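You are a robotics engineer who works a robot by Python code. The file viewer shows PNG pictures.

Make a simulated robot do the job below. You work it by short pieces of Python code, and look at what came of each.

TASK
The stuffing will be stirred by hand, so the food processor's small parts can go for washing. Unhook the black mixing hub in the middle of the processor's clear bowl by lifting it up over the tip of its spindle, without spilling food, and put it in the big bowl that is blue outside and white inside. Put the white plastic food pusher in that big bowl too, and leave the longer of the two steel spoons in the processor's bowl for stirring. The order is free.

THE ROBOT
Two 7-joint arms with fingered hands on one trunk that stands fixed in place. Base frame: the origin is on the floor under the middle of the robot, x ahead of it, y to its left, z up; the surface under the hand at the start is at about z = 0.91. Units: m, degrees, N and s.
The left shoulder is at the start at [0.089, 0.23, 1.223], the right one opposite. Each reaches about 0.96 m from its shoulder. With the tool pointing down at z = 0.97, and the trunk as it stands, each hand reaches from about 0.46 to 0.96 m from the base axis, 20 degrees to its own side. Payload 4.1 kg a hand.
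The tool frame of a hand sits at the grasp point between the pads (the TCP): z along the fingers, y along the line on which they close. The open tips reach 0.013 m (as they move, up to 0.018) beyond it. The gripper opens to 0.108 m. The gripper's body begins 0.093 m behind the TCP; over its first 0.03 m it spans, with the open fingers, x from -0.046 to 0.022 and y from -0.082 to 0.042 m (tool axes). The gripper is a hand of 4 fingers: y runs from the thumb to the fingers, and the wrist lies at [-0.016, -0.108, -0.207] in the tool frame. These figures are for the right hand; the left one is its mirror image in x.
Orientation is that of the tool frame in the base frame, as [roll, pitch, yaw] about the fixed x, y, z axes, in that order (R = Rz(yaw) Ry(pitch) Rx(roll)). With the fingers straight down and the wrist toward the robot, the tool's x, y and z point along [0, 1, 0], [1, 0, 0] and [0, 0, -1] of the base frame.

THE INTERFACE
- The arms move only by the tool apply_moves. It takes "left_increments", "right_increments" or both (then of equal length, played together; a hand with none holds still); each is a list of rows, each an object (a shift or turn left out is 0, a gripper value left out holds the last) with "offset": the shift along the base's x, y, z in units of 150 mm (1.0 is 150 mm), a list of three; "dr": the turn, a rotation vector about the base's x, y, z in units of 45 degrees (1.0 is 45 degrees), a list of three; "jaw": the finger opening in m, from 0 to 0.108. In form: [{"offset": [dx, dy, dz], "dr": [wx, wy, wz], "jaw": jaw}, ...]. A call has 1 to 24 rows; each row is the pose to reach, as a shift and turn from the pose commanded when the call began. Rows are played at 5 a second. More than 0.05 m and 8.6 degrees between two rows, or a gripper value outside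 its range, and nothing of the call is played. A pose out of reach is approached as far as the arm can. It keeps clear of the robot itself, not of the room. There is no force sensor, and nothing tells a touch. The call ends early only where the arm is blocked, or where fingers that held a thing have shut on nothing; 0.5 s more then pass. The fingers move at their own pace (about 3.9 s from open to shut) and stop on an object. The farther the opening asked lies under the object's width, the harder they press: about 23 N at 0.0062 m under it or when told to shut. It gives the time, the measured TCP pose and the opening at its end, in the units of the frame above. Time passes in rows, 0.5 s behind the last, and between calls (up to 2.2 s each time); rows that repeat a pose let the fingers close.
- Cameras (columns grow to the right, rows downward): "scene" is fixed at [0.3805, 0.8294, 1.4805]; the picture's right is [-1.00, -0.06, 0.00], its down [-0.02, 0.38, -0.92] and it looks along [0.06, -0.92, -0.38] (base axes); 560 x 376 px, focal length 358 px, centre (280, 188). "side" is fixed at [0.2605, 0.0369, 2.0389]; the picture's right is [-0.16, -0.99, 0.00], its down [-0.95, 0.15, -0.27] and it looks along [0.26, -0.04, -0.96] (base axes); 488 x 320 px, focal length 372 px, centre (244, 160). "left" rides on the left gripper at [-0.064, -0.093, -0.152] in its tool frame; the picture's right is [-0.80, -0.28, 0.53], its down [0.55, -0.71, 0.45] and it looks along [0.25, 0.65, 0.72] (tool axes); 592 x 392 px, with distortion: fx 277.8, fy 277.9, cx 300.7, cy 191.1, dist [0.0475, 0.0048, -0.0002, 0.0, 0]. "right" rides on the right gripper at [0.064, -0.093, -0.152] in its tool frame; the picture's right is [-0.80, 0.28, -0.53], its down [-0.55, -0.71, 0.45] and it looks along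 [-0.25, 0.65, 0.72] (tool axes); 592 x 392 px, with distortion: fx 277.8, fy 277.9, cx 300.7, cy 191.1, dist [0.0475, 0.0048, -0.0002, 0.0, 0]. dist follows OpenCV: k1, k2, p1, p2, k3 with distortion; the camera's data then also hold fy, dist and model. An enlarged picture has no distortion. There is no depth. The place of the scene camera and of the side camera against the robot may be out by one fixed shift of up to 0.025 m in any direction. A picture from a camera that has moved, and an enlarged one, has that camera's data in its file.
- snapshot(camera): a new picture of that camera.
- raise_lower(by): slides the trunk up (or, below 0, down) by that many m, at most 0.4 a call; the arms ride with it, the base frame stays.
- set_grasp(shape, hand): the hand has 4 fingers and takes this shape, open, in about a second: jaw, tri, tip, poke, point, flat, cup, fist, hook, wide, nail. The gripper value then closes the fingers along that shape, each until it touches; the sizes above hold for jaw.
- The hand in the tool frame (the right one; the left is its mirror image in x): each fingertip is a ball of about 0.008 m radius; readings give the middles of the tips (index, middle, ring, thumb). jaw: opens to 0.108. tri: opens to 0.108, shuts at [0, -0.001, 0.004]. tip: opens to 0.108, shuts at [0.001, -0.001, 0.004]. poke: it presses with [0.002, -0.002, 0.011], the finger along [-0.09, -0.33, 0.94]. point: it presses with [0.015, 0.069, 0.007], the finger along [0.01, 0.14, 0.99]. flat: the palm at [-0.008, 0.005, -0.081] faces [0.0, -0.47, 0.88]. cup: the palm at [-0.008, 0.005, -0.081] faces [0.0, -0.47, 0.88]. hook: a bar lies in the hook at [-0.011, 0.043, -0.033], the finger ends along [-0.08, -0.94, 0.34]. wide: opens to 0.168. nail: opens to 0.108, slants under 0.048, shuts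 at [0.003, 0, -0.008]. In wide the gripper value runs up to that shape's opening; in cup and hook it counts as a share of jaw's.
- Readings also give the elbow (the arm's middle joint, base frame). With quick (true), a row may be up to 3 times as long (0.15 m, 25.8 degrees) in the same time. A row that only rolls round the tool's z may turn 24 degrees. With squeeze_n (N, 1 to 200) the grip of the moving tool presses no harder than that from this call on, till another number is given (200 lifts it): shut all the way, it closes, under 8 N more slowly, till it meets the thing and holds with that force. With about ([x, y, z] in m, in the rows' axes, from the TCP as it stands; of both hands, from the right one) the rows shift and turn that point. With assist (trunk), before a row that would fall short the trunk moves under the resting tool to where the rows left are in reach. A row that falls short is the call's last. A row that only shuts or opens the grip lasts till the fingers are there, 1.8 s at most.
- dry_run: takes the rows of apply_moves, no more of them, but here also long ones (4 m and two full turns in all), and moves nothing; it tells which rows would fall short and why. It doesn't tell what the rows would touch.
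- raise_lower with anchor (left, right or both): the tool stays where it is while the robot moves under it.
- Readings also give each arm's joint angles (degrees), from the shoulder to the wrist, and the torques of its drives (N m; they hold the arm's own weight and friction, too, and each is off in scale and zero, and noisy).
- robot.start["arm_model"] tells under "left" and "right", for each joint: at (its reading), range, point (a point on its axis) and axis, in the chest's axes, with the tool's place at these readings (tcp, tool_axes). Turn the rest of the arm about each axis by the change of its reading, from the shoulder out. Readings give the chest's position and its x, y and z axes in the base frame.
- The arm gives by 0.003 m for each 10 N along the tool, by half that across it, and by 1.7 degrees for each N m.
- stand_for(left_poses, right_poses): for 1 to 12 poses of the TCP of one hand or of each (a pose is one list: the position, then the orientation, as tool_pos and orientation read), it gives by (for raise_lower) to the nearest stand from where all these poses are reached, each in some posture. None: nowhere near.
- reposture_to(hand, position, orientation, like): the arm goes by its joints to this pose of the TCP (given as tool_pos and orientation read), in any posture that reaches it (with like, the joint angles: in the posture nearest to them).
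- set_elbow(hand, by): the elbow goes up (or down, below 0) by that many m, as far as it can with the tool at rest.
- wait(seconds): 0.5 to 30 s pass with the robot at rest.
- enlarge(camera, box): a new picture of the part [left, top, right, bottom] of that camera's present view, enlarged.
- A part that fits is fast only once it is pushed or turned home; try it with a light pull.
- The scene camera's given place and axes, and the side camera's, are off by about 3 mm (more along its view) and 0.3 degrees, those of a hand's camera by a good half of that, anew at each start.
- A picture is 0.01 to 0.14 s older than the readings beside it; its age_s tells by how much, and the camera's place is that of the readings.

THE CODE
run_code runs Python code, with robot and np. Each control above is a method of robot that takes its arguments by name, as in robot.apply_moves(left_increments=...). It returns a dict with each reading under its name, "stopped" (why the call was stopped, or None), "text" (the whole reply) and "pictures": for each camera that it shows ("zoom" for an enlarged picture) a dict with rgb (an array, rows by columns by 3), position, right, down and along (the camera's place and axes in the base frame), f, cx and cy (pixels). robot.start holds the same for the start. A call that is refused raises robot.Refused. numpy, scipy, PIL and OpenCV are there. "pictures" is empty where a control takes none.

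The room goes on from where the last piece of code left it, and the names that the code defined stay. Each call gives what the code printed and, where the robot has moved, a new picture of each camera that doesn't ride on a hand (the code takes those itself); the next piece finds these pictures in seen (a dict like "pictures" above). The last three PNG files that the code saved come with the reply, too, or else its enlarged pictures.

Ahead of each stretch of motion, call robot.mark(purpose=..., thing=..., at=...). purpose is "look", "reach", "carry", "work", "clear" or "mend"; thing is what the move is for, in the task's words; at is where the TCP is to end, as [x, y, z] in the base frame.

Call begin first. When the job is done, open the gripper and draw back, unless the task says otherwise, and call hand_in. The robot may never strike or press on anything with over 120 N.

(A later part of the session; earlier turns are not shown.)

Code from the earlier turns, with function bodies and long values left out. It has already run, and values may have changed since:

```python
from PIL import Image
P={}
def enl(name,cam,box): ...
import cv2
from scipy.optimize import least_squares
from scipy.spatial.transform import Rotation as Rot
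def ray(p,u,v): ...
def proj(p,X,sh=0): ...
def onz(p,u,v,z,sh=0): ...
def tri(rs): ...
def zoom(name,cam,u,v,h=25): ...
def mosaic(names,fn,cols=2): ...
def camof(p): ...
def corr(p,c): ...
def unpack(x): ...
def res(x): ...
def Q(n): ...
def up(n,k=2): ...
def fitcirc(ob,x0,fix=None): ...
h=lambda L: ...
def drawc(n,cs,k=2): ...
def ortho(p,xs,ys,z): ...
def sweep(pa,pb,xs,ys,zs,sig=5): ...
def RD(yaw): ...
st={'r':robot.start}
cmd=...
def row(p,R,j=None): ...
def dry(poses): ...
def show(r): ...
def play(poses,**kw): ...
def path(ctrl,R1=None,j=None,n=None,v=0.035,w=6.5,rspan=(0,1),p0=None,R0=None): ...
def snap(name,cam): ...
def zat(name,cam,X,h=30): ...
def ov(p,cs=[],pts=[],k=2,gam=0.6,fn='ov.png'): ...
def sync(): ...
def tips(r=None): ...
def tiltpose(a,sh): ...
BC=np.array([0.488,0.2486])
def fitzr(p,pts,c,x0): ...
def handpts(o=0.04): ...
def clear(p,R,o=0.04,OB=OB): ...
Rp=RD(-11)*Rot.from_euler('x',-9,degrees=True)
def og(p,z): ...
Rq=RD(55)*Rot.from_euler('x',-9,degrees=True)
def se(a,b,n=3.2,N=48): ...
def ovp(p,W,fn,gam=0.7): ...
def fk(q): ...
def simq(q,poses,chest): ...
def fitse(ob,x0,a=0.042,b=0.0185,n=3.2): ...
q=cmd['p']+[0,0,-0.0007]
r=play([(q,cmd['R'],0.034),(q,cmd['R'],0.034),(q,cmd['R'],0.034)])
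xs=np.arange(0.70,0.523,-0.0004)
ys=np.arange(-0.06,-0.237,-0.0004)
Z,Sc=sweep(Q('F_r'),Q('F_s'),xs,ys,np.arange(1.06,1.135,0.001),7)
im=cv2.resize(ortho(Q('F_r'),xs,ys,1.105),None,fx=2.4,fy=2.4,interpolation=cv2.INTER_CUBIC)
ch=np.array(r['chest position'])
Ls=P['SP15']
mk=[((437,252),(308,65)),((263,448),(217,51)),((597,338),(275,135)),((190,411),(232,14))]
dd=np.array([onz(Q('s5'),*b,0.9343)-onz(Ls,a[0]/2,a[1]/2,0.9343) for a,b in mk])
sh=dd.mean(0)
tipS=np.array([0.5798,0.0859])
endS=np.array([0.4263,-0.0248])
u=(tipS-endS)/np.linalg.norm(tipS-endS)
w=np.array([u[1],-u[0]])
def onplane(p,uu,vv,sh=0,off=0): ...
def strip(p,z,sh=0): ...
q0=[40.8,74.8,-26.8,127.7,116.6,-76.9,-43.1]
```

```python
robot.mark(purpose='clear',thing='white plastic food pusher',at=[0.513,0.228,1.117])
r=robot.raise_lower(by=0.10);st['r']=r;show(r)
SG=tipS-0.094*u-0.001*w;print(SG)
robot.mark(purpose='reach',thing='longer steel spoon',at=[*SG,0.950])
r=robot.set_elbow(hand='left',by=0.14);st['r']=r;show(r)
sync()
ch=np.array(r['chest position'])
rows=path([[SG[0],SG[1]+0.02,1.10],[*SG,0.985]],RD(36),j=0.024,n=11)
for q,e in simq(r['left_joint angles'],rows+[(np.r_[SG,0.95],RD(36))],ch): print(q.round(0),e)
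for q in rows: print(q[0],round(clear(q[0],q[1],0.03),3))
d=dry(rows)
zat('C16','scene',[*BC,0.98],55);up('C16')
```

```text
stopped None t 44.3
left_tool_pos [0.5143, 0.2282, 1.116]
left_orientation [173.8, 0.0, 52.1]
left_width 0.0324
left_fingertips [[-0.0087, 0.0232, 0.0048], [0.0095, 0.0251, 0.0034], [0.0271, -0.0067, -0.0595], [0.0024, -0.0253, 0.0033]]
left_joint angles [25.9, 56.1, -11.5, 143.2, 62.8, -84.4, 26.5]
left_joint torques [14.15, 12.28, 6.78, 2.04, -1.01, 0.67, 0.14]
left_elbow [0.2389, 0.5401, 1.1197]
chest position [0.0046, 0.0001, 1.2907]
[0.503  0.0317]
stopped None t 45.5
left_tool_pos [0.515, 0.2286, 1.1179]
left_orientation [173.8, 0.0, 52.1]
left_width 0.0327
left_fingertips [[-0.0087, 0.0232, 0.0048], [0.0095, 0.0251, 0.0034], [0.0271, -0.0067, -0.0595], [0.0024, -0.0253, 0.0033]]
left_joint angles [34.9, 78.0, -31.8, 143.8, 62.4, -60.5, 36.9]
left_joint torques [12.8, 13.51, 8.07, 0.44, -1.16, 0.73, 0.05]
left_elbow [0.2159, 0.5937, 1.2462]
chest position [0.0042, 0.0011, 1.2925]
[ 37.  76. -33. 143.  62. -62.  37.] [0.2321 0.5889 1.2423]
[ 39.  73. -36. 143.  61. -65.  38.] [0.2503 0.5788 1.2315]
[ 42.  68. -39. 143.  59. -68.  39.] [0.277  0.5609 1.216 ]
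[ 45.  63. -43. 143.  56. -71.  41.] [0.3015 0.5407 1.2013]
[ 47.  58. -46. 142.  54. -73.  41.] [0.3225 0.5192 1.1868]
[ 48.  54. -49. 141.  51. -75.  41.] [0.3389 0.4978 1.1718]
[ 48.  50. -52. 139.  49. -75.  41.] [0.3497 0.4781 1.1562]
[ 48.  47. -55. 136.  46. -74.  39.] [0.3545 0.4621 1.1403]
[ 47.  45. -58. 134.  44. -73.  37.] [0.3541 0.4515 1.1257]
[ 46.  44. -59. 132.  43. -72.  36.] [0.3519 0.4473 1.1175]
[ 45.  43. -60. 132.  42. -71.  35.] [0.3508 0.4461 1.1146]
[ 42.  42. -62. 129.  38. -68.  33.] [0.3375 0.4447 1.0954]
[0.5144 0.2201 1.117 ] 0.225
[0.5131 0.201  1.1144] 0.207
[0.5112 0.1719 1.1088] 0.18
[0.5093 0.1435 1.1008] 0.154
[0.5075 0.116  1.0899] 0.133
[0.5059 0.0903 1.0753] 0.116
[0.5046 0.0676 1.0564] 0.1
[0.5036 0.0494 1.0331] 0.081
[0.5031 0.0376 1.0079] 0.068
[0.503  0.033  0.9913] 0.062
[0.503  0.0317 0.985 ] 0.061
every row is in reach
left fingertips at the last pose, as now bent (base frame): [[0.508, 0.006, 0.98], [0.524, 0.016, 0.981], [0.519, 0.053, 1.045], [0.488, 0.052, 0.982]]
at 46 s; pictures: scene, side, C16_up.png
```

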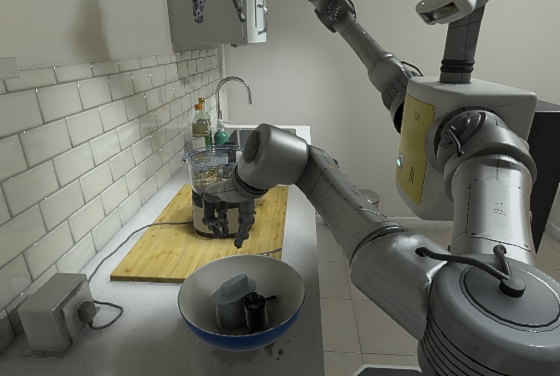

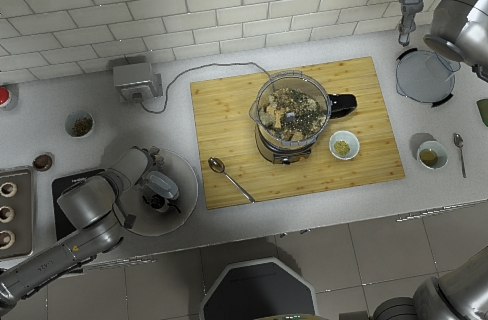

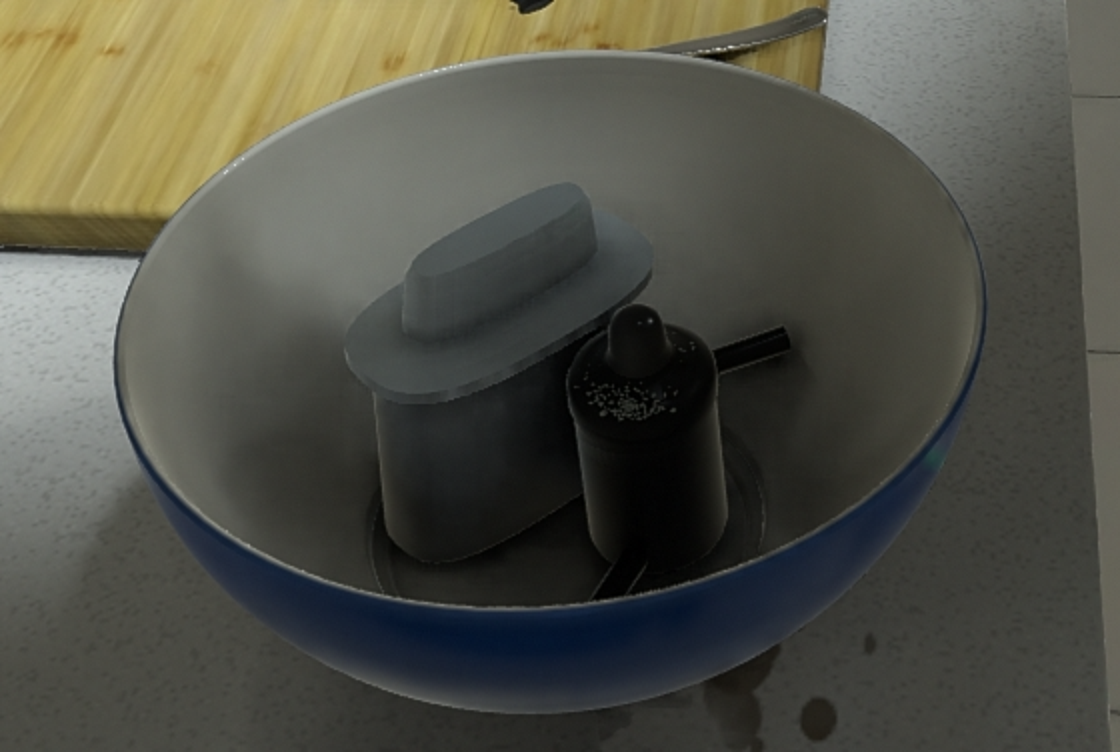

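```python
rows=path([[SG[0]+0.035,SG[1]+0.03,1.105],[*SG,0.99]],RD(36),j=0.024,n=11,rspan=(0,0.5))
for q,e in simq(r['left_joint angles'],rows,ch)[::2]: print(q.round(0),e)
print(min(clear(q[0],q[1],0.03) for q in rows))
r=play(rows)
def spts(z=None):
    return [np.r_[tipS-s*u-0.001*w,zz] for s,zz in[(0.0,0.945),(0.063,0.949),(0.094,0.948),(0.14,0.940),(0.189,0.937)]]
ov(zat('L17','left',[*SG,0.955],95),[],spts()+list(tips()),gam=0.9)
zat('C17','scene',[0.47,0.15,1.03],60);up('C17')
zat('R17','right',[*SG,0.96],40);zat('S17','side',[*SG,0.96],30);mosaic(['R17','S17'],'mA.png')
```

```text
[ 37.  76. -34. 142.  63. -62.  36.] [0.2336 0.5884 1.2432]
[ 45.  68. -40. 140.  64. -67.  34.] [0.2848 0.558  1.2233]
[ 50.  59. -46. 137.  64. -71.  31.] [0.3342 0.5156 1.2037]
[ 51.  50. -52. 135.  56. -73.  33.] [0.3583 0.4769 1.1708]
[ 48.  45. -57. 133.  47. -72.  35.] [0.3579 0.4514 1.1316]
[ 46.  43. -59. 132.  43. -72.  35.] [0.352  0.4455 1.1156]
0.061172990596376
stopped None t 48.5
left_tool_pos [0.5013, 0.0305, 0.9884]
left_orientation [179.8, 0.2, 35.7]
left_width 0.0244
left_fingertips [[-0.0103, 0.0204, 0.0035], [0.0099, 0.0183, 0.0043], [0.0277, -0.0076, -0.0589], [0.0008, -0.0203, 0.0023]]
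left_joint angles [45.2, 43.5, -59.0, 133.2, 42.4, -71.9, 35.2]
left_joint torques [17.74, 6.54, 7.63, 4.16, -1.23, 0.63, 0.08]
left_elbow [0.3491, 0.4463, 1.1123]
chest position [0.0049, -0.0009, 1.2922]
at 49 s; pictures: scene, side, ov.png, C17_up.png, mA.png
```

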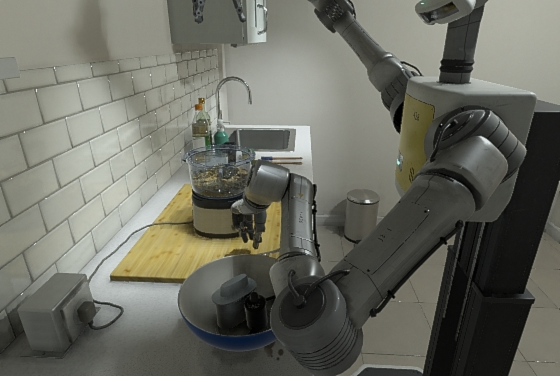

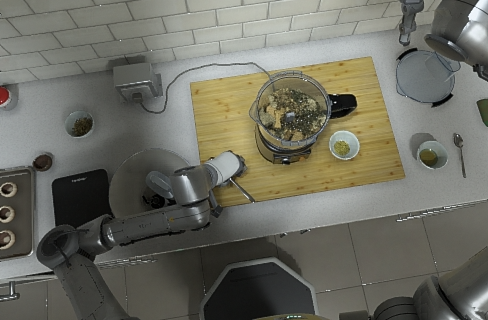

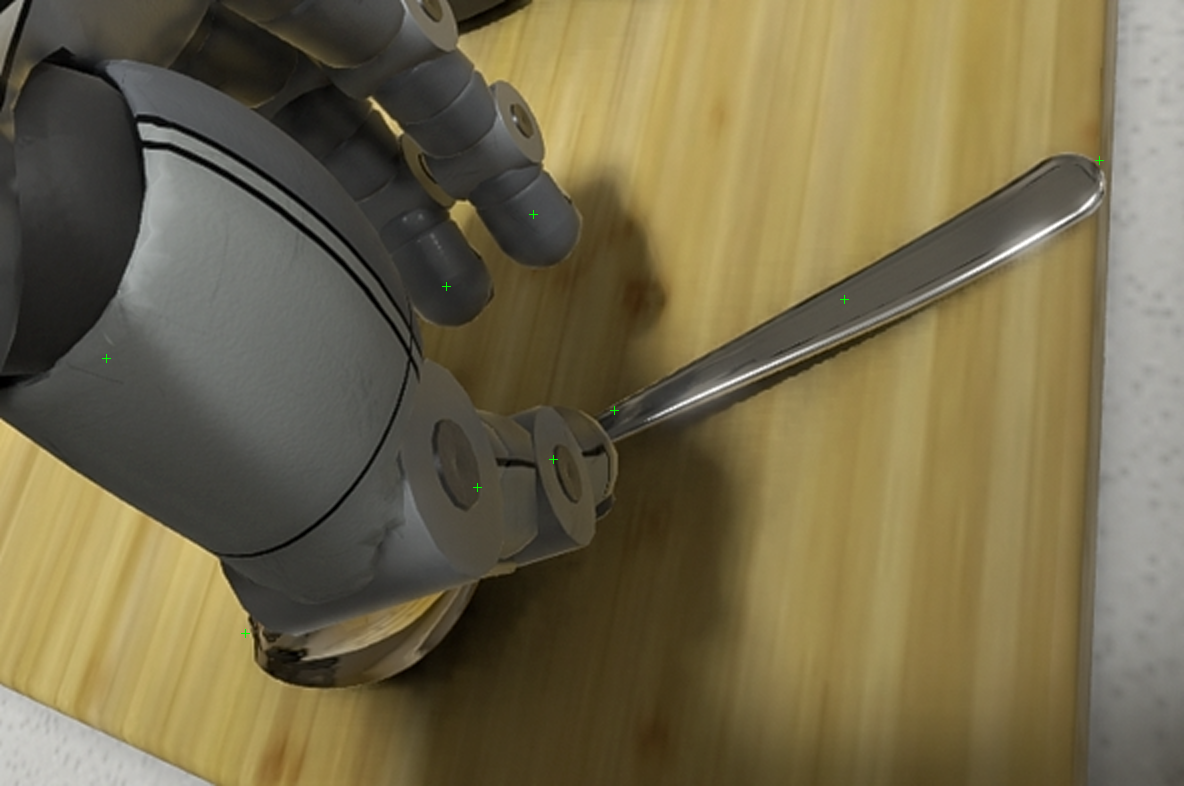

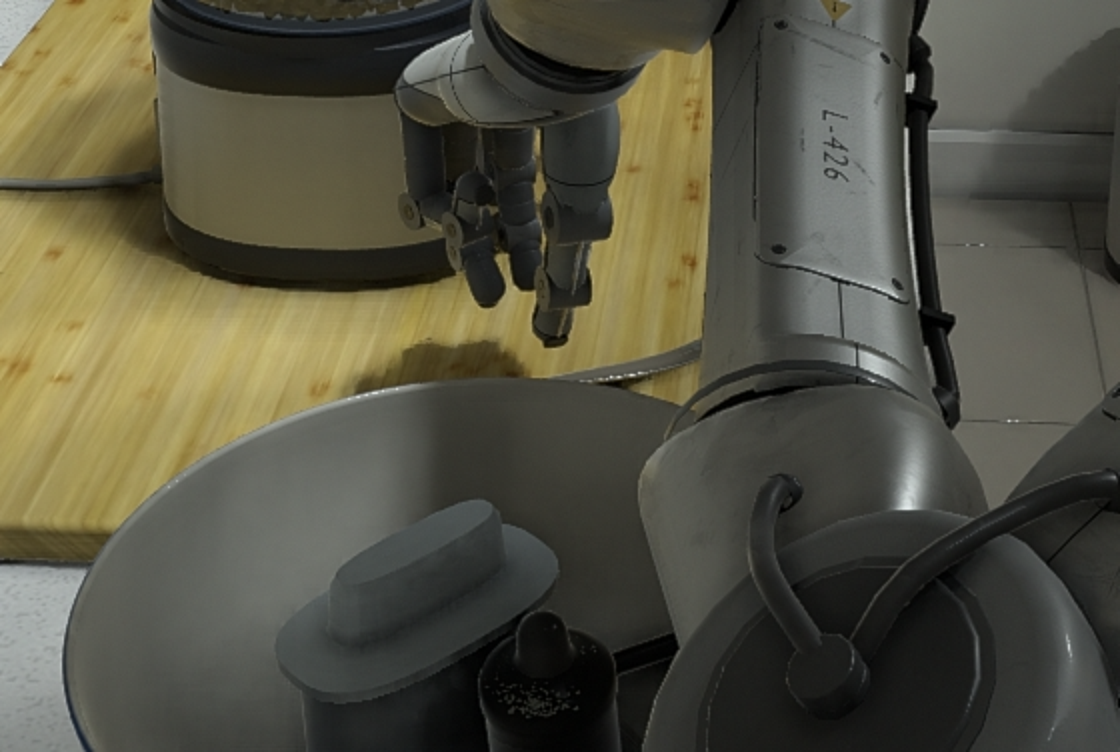

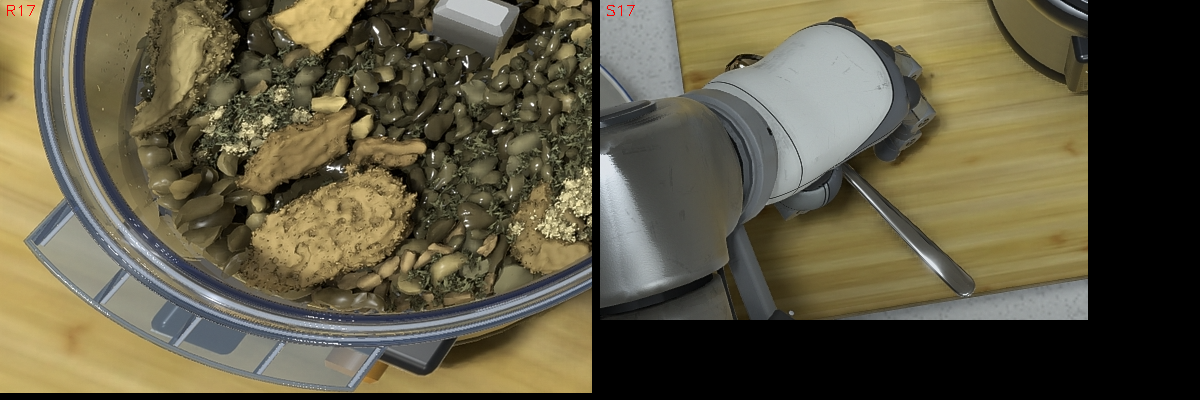

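```python
from scipy.optimize import minimize
def align(p,mask_fn,ref,z=0.9343,xr=(0.435,0.56),yr=(-0.07,0.11)):
    Xg,Yg=np.meshgrid(np.arange(*xr,0.0007),np.arange(*yr,0.0007),indexing='ij');X=np.c_[Xg.ravel(),Yg.ravel(),np.full(Xg.size,z)]
    def hp(q,s1,s2):
        a=q['rgb'].astype(np.float32);a=np.log((a[...,0]+5)/(a[...,1]+5));return cv2.GaussianBlur(a,(0,0),s1)-cv2.GaussianBlur(a,(0,0),s2)
    from scipy.ndimage import map_coordinates as mc
    A=hp(p,2,12);B=hp(ref,1.3,8)
    uv=proj(p,X);rel=X[:,:2]-tipS
    m=mask_fn(uv[:,0],uv[:,1])&(uv[:,0]>15)&(uv[:,0]<577)&(uv[:,1]>15)&(uv[:,1]<378)&(np.abs(rel@w)>0.022)
    X=X[m];ub=proj(ref,X);b=mc(B,ub[:,::-1].T,order=1)
    f=lambda s:-np.corrcoef(b,mc(A,proj(p,X,s*1e-3)[:,::-1].T,order=1))[0,1]
    o=minimize(f,np.zeros(3),method='Nelder-Mead',options={'initial_simplex':np.vstack([np.zeros(3),2*np.eye(3)])});return o.x*1e-3,o.fun
sh,c=align(P['L17'],lambda a,b:(a>320)|((b>310)&(a>250)),Q('s5'));print(sh,c)
for a in[(620,418),(700,377),(790,333),(900,277),(1000,225),(1080,184)]: print(a,np.round(onplane(P['L17'],a[0]/2,a[1]/2,sh,-0.001),4))
print(P['L17']['position']-(np.array(r['left_tool_pos'])+Rot.from_euler('xyz',r['left_orientation'],degrees=True).apply([-0.064,-0.093,-0.152])))
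zat('C17b','scene',[*SG,0.975],18);ov(Q('C17b'),[],list(tips()));
```

```text
[-0.0014 -0.0001  0.004 ] -0.9298455465858435
(620, 418) [0.0939 0.9466]
(700, 377) [0.1109 0.9446]
(790, 333) [0.1292 0.9417]
(900, 277) [0.1512 0.9389]
(1000, 225) [0.1708 0.9369]
(1080, 184) [0.186  0.9352]
[-0.0004 -0.0006  0.0005]
at 49 s; pictures: ov.png
```

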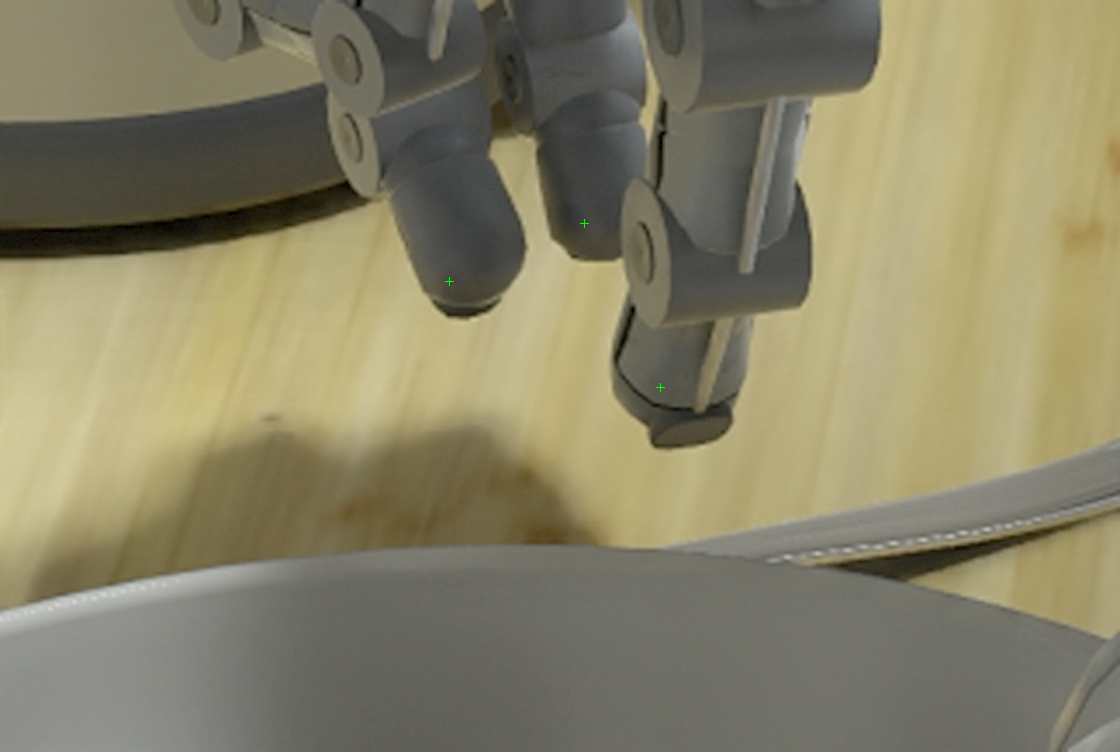

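```python
sync()
G=np.array([0.5050,0.0314,0.947])
r=play(path([[G[0],G[1],0.972],G],n=6))
p=zat('L18','left',[*SG,0.95],95)
sh,c=align(p,lambda a,b:(a>360)|((b>340)&(a>250)),Q('s5'));print(sh,c)
print(tips()+sh)
T_=tips()+sh;print('s,w',(tipS-T_[:,:2])@u,(T_[:,:2]-tipS)@w+0.001)
ov(p,[],[x-sh for x in spts()]+list(tips()),gam=0.9)
zat('C18b','scene',[*SG,0.965],18);ov(Q('C18b'),[],list(tips()+sh),fn='ov2.png');
```

```text
stopped None t 50.0
left_tool_pos [0.5043, 0.0308, 0.9486]
left_orientation [179.8, 0.2, 35.7]
left_width 0.0244
left_fingertips [[-0.0103, 0.0204, 0.0035], [0.0099, 0.0183, 0.0043], [0.0277, -0.0076, -0.0589], [0.0008, -0.0203, 0.0023]]
left_joint angles [41.7, 42.3, -61.1, 129.5, 38.3, -68.3, 32.7]
left_joint torques [16.61, 6.27, 7.37, 4.79, -1.3, 0.71, 0.07]
left_elbow [0.3338, 0.4447, 1.0955]
chest position [0.0048, -0.0009, 1.2922]
[-0.0014 -0.0018  0.0038] -0.8993299918777291
[[0.5065 0.0064 0.949 ]
 [0.5216 0.0199 0.9481]
 [0.521  0.0516 1.0111]
 [0.4917 0.0459 0.95  ]]
s,w [0.106  0.0858 0.0677 0.0948] [ 0.0226  0.0206 -0.0055 -0.0181]
at 50 s; pictures: scene, side, ov.png, ov2.png
```

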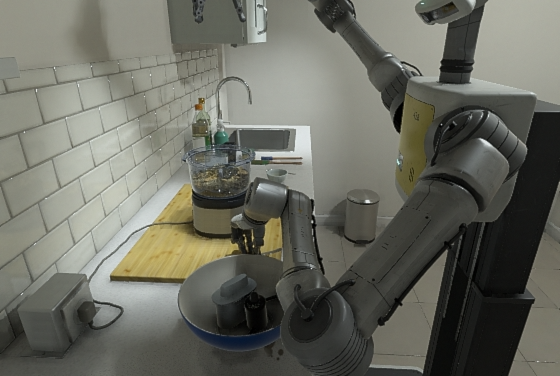

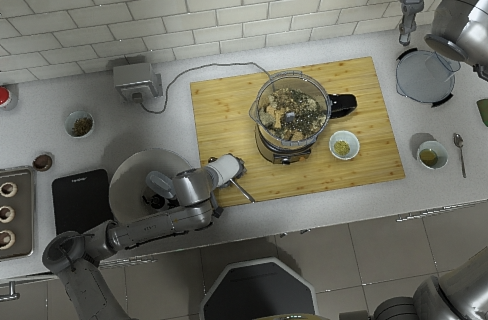

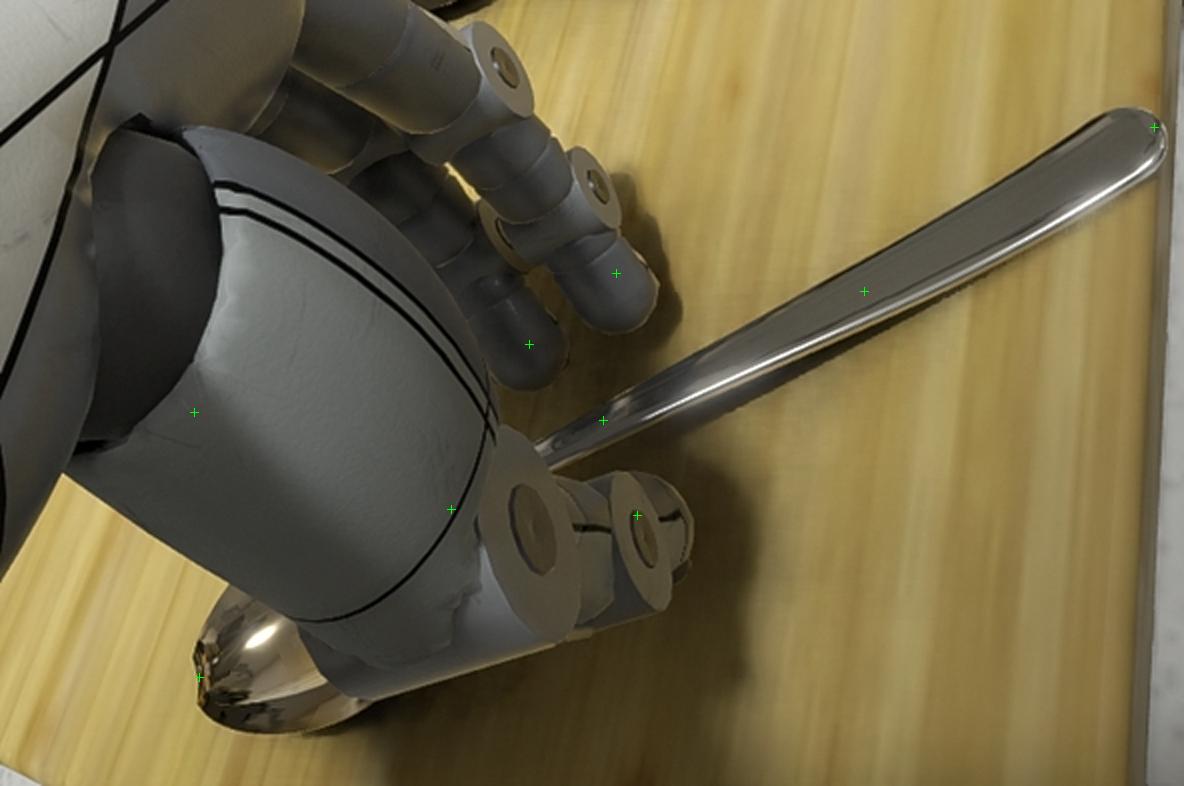

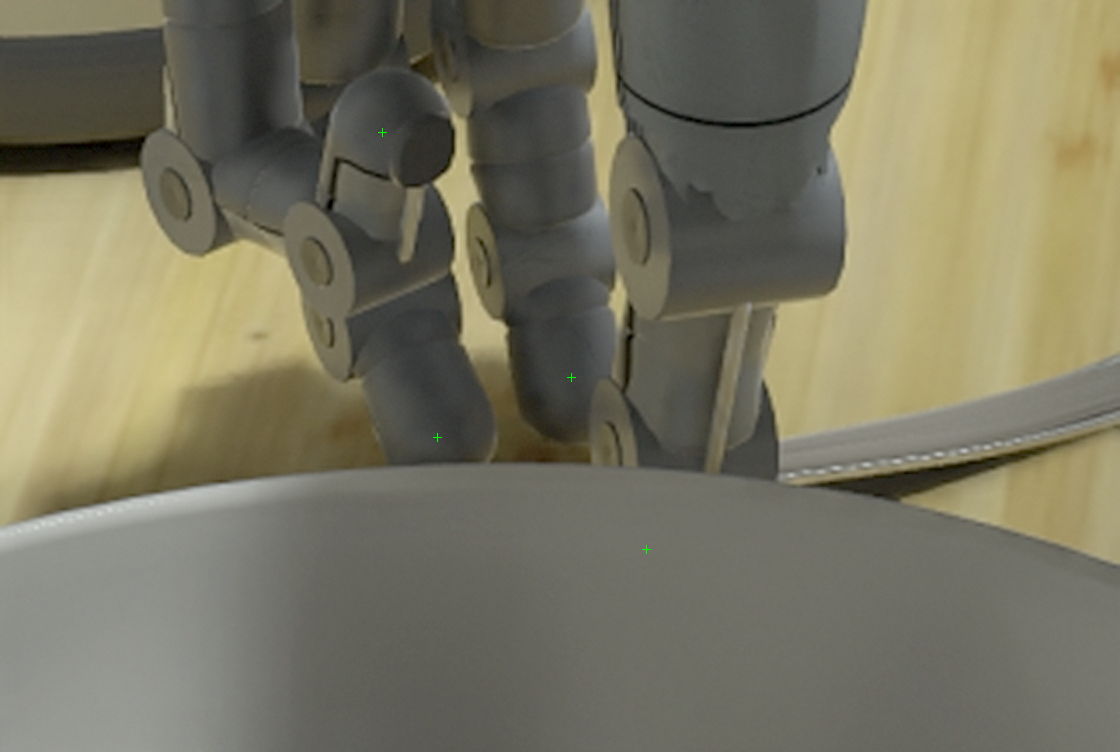

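```python
G=cmd['p']+np.r_[-0.0012*w+0.001*u,-0.0035];R=cmd['R']
r=play([(G,R,None),(G,R,0.0),(G,R,0.0)],squeeze_n=8)
p=zat('L19','left',[*SG,0.95],95)
ov(p,[],list(tips()),gam=0.8)
ov(zat('L19b','left',[*SG,0.946],35),fn='ov2.png',gam=0.7);
```

```text
stopped None t 52.3
left_tool_pos [0.5051, 0.0318, 0.9455]
left_orientation [179.8, 0.2, 35.7]
left_width 0.0021
left_fingertips [[-0.009, 0.0079, 0.0038], [0.0089, 0.0052, 0.0043], [0.0275, -0.0083, -0.061], [-0.0007, -0.0077, 0.0027]]
left_joint angles [41.3, 42.4, -61.3, 129.3, 38.0, -67.8, 32.5]
left_joint torques [17.34, 5.56, 7.63, 4.8, -1.21, 0.68, 0.05]
left_elbow [0.3295, 0.4477, 1.0913]
chest position [0.0048, -0.0008, 1.2922]
at 52 s; pictures: scene, side, ov.png, ov2.png
```

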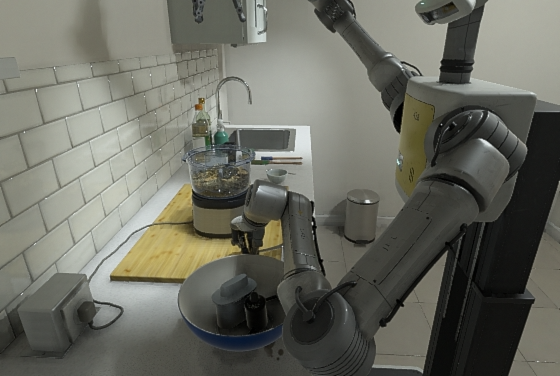

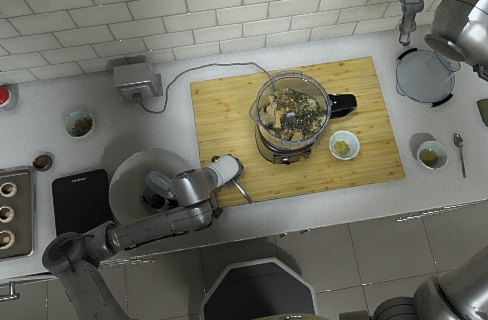

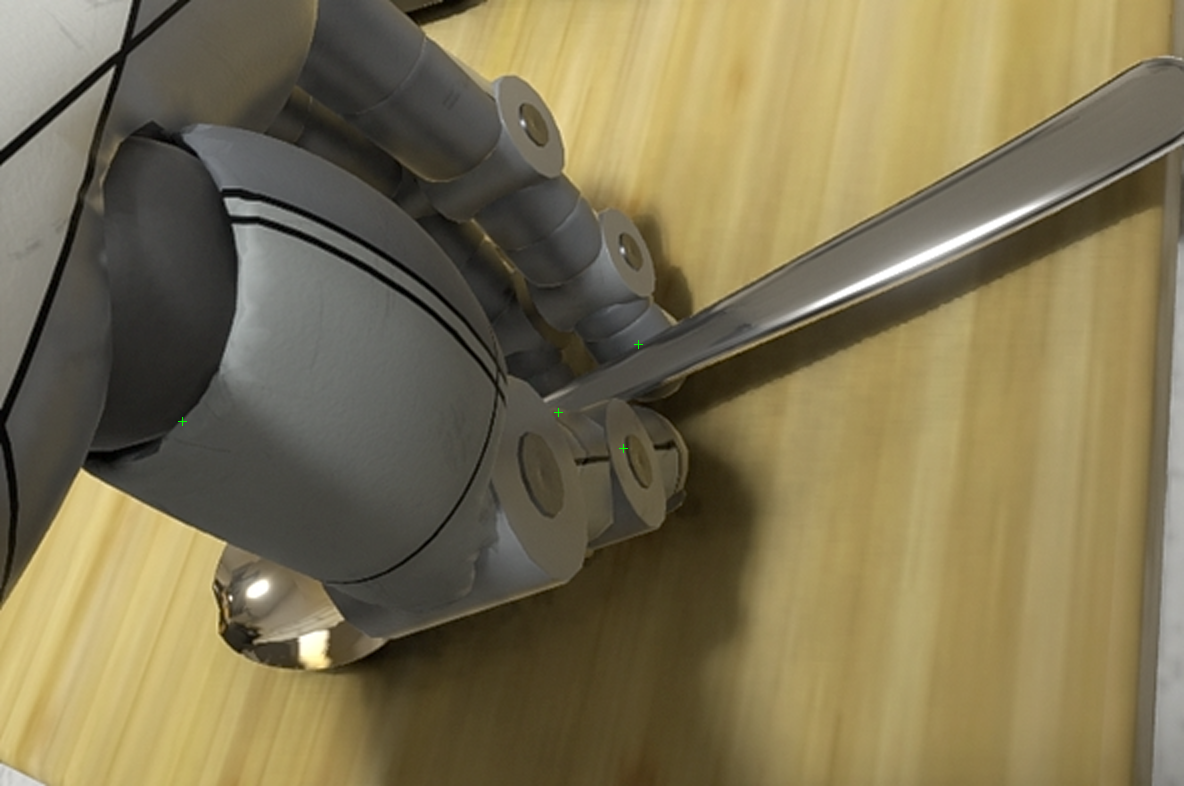

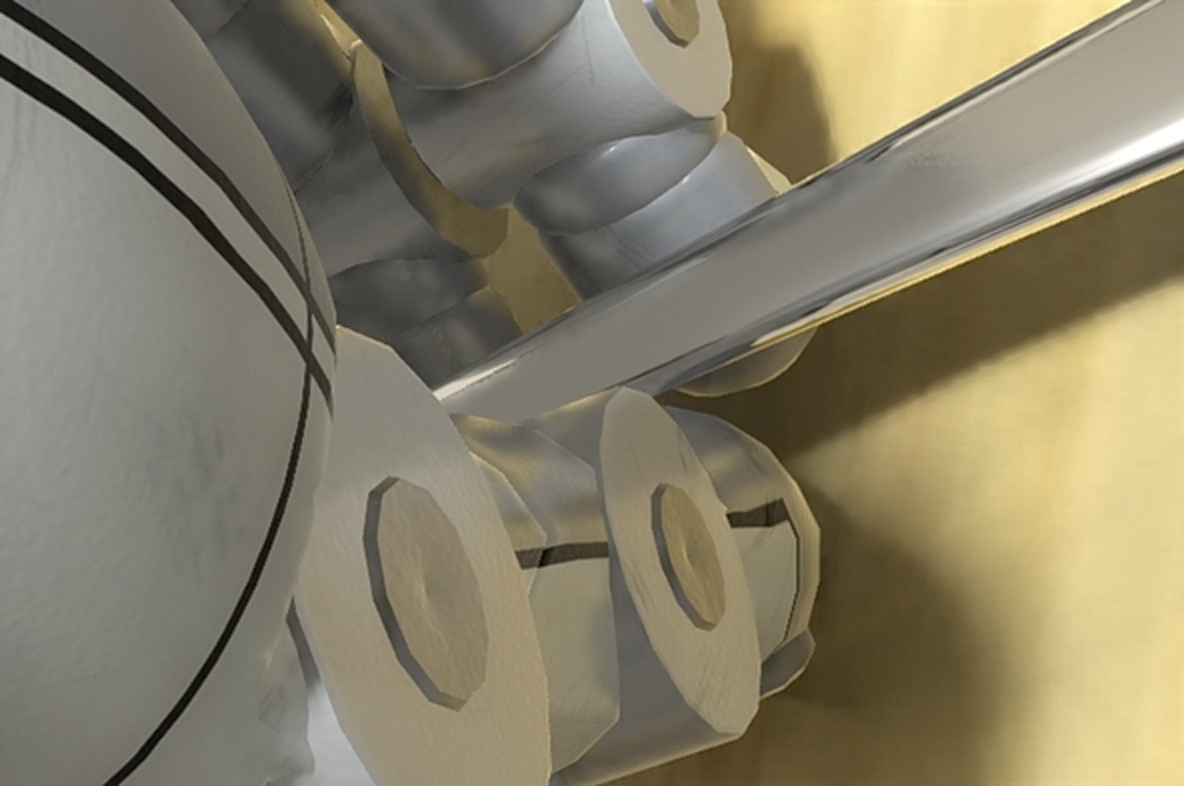

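```python
zat('S19','side',[*SG,0.95],30);zat('C19','scene',[0.48,0.02,0.96],22);zat('L19h','left',[0.56,0.075,0.95],40);zat('L19e','left',[0.44,-0.015,0.945],45)
mosaic(['S19','C19','L19h','L19e'],'mA.png')
sh,c=align(P['L19'],lambda a,b:(a>360)|((b>340)&(a>250)),Q('s5'));print(sh,c)
for a in[(560,402),(640,368),(750,312),(900,233),(1050,160),(1160,100),(213,590)]: print(a,np.round(onplane(P['L19'],a[0]/2,a[1]/2,sh,-0.001),4))
Image.fromarray(np.vstack([strip(Q('S19'),0.952),strip(P['L19'],0.952,sh),strip(P['L19e'],0.952,sh),strip(Q('C19'),0.952)])).save('po.png')
```

```text
[-0.0014 -0.0007  0.004 ] -0.9043999716600588
(560, 402) [0.0913 0.9573]
(640, 368) [0.1043 0.9534]
(750, 312) [0.1232 0.9504]
(900, 233) [0.1484 0.947 ]
(1050, 160) [0.1721 0.9423]
(1160, 100) [0.1894 0.9405]
(213, 590) [0.0245 0.9649]
at 52 s; pictures: mA.png, po.png
```

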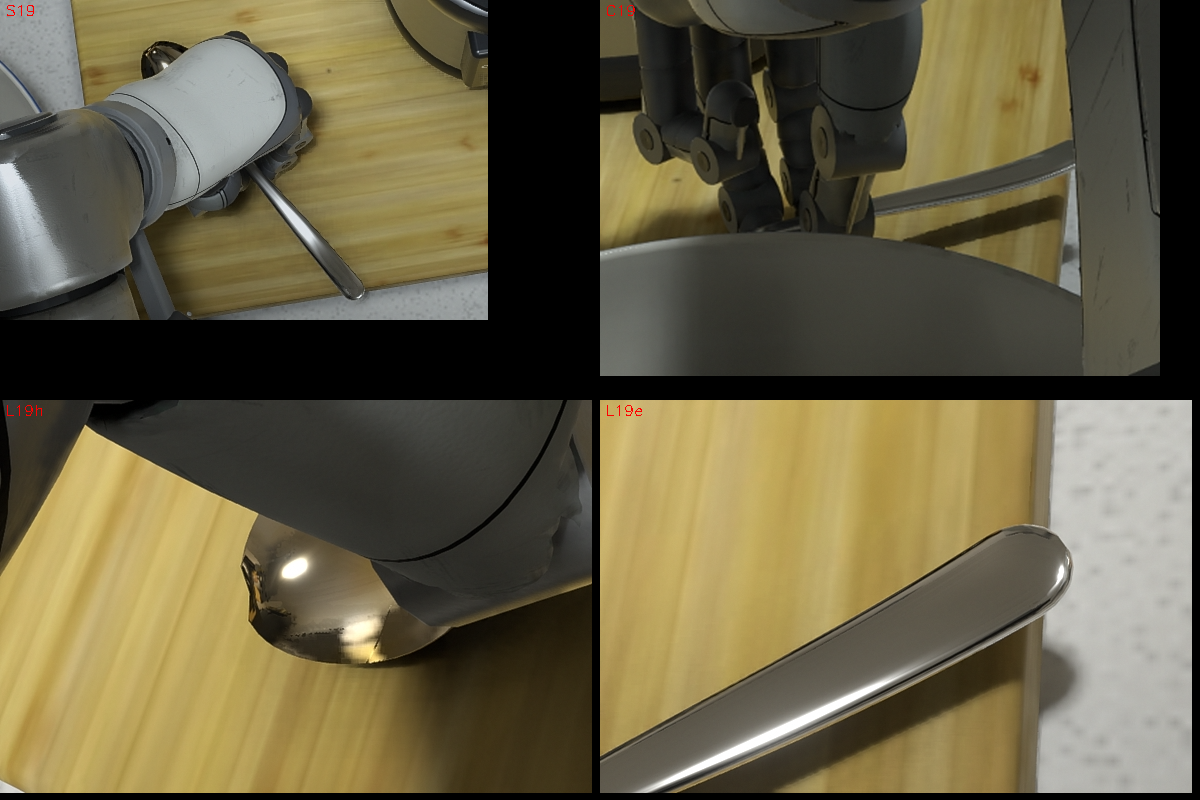

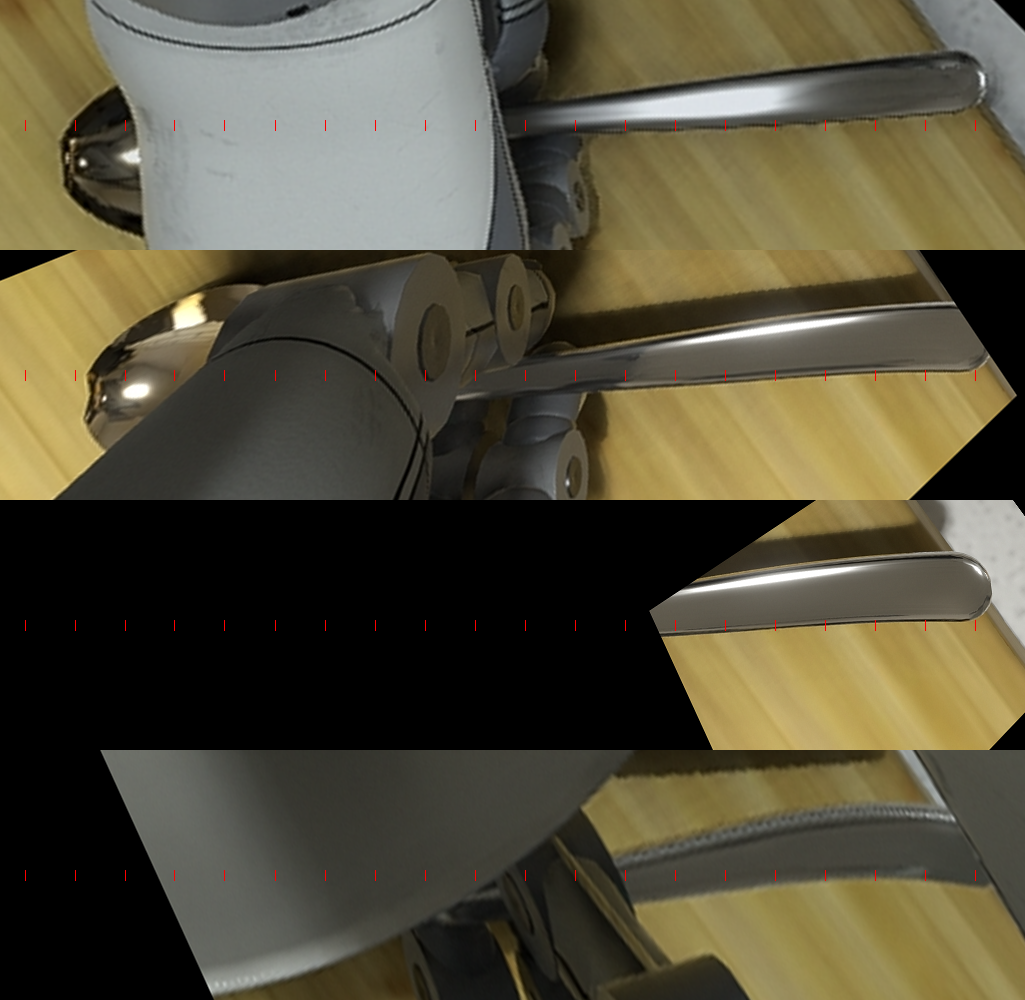

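```python
robot.mark(purpose='carry',thing='longer steel spoon',at=[0.605,-0.185,1.14])
G=cmd['p'].copy()
r=play([(G+[0,0,dz],R,None) for dz in(0.005,0.013,0.021,0.028,0.032)])
zat('S20','side',[*SG,0.98],30);zat('C20','scene',[*SG,0.985],28);zat('L20','left',[*SG,0.982],100);zat('L20b','left',[*SG,0.98],35)
mosaic(['S20','C20','L20','L20b'],'mA.png')
ov(zat('C20b','scene',[*SG,0.988],14),gam=0.6);
```

```text
stopped None t 53.8
left_tool_pos [0.5044, 0.0328, 0.9784]
left_orientation [179.8, 0.2, 35.8]
left_width 0.0005
left_fingertips [[-0.0089, 0.0061, 0.0041], [0.0099, 0.0038, 0.005], [0.0267, -0.0057, -0.0682], [-0.0021, -0.0064, 0.0016]]
left_joint angles [44.1, 43.4, -59.3, 131.9, 41.5, -70.6, 34.0]
left_joint torques [17.88, 5.75, 7.73, 4.03, -1.2, 0.72, 0.07]
left_elbow [0.3474, 0.4489, 1.1066]
chest position [0.0048, -0.0008, 1.2922]
at 54 s; pictures: scene, side, mA.png, ov.png
```

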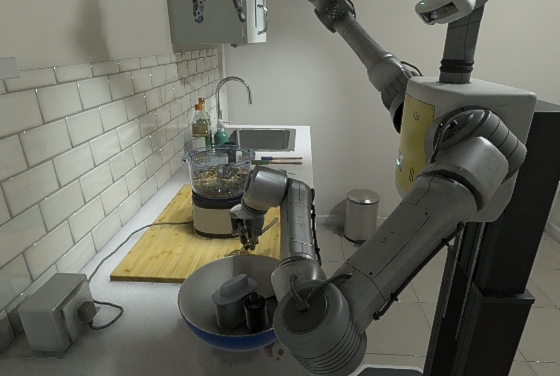

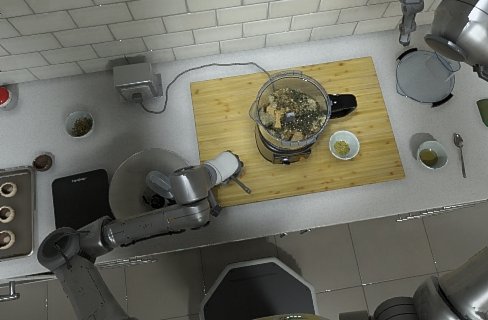

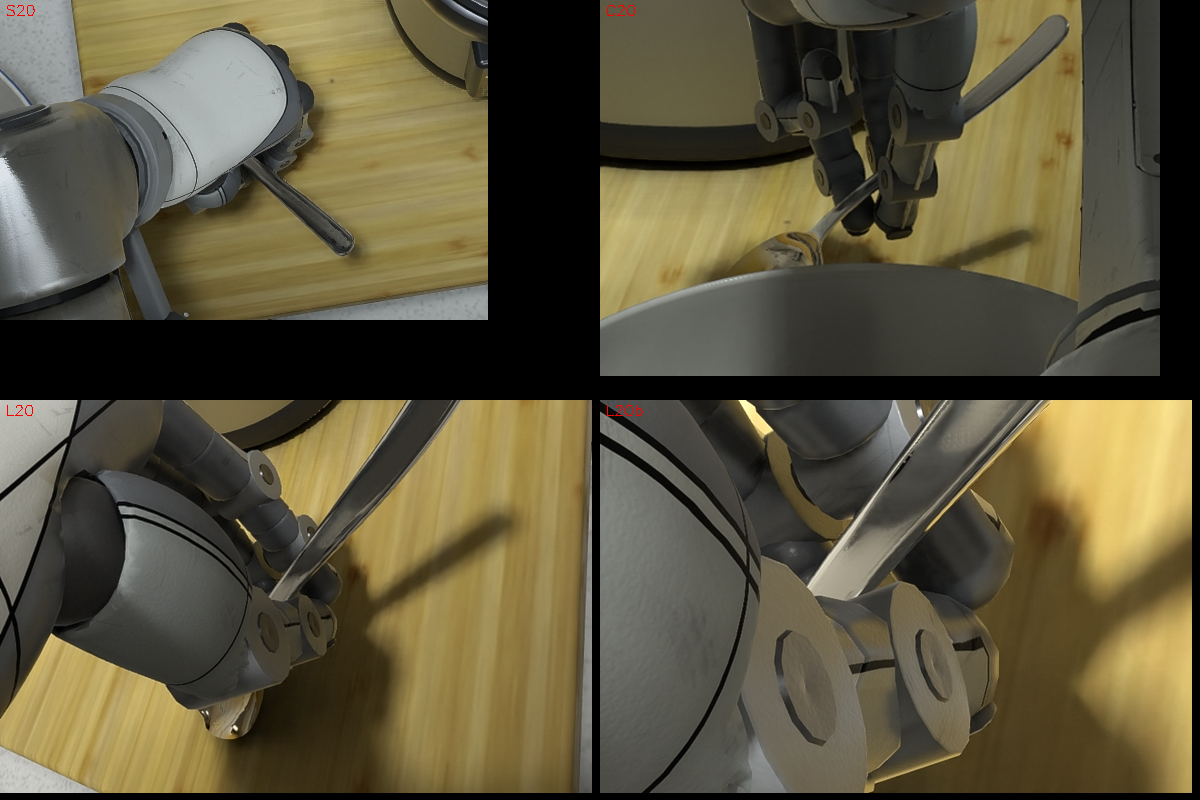

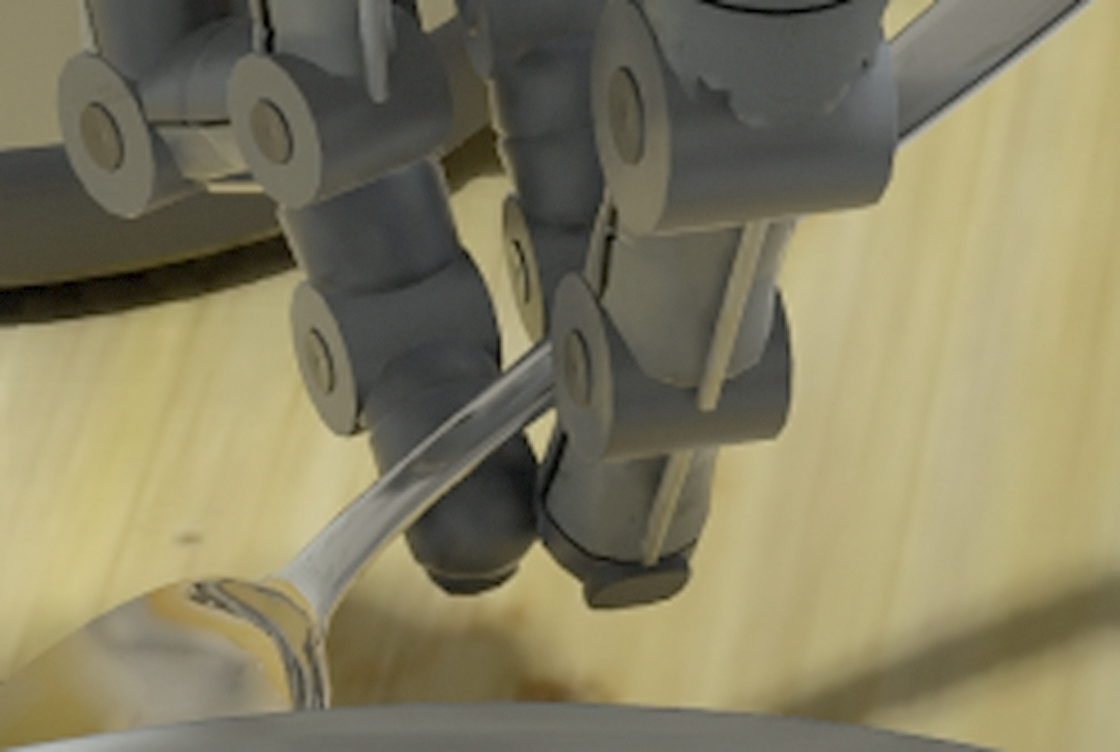

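```python
robot.mark(purpose='mend',thing='longer steel spoon',at=G.tolist())
r=play([(G+[0,0,dz],R,None) for dz in(0.027,0.019,0.011,0.004,0.0)]+[(G,R,0.026),(G,R,0.026)])
zat('S21','side',[*SG,0.95],30);zat('C21','scene',[*SG,0.96],28);zat('L21','left',[*SG,0.95],105);zat('L21b','left',[*SG,0.946],35)
mosaic(['S21','C21','L21','L21b'],'mA.png');up('L21')
```

```text
stopped None t 56.1
left_tool_pos [0.5051, 0.0328, 0.945]
left_orientation [179.8, 0.2, 35.7]
left_width 0.0238
left_fingertips [[-0.009, 0.0209, 0.0038], [0.009, 0.0199, 0.0044], [0.0277, -0.0074, -0.06], [0.0015, -0.021, 0.0032]]
left_joint angles [41.2, 42.4, -61.1, 129.2, 38.1, -67.9, 32.3]
left_joint torques [17.29, 5.97, 7.32, 4.56, -1.21, 0.65, 0.11]
left_elbow [0.33, 0.445, 1.0918]
chest position [0.0048, -0.0008, 1.2922]
at 56 s; pictures: scene, side, mA.png, L21_up.png
```

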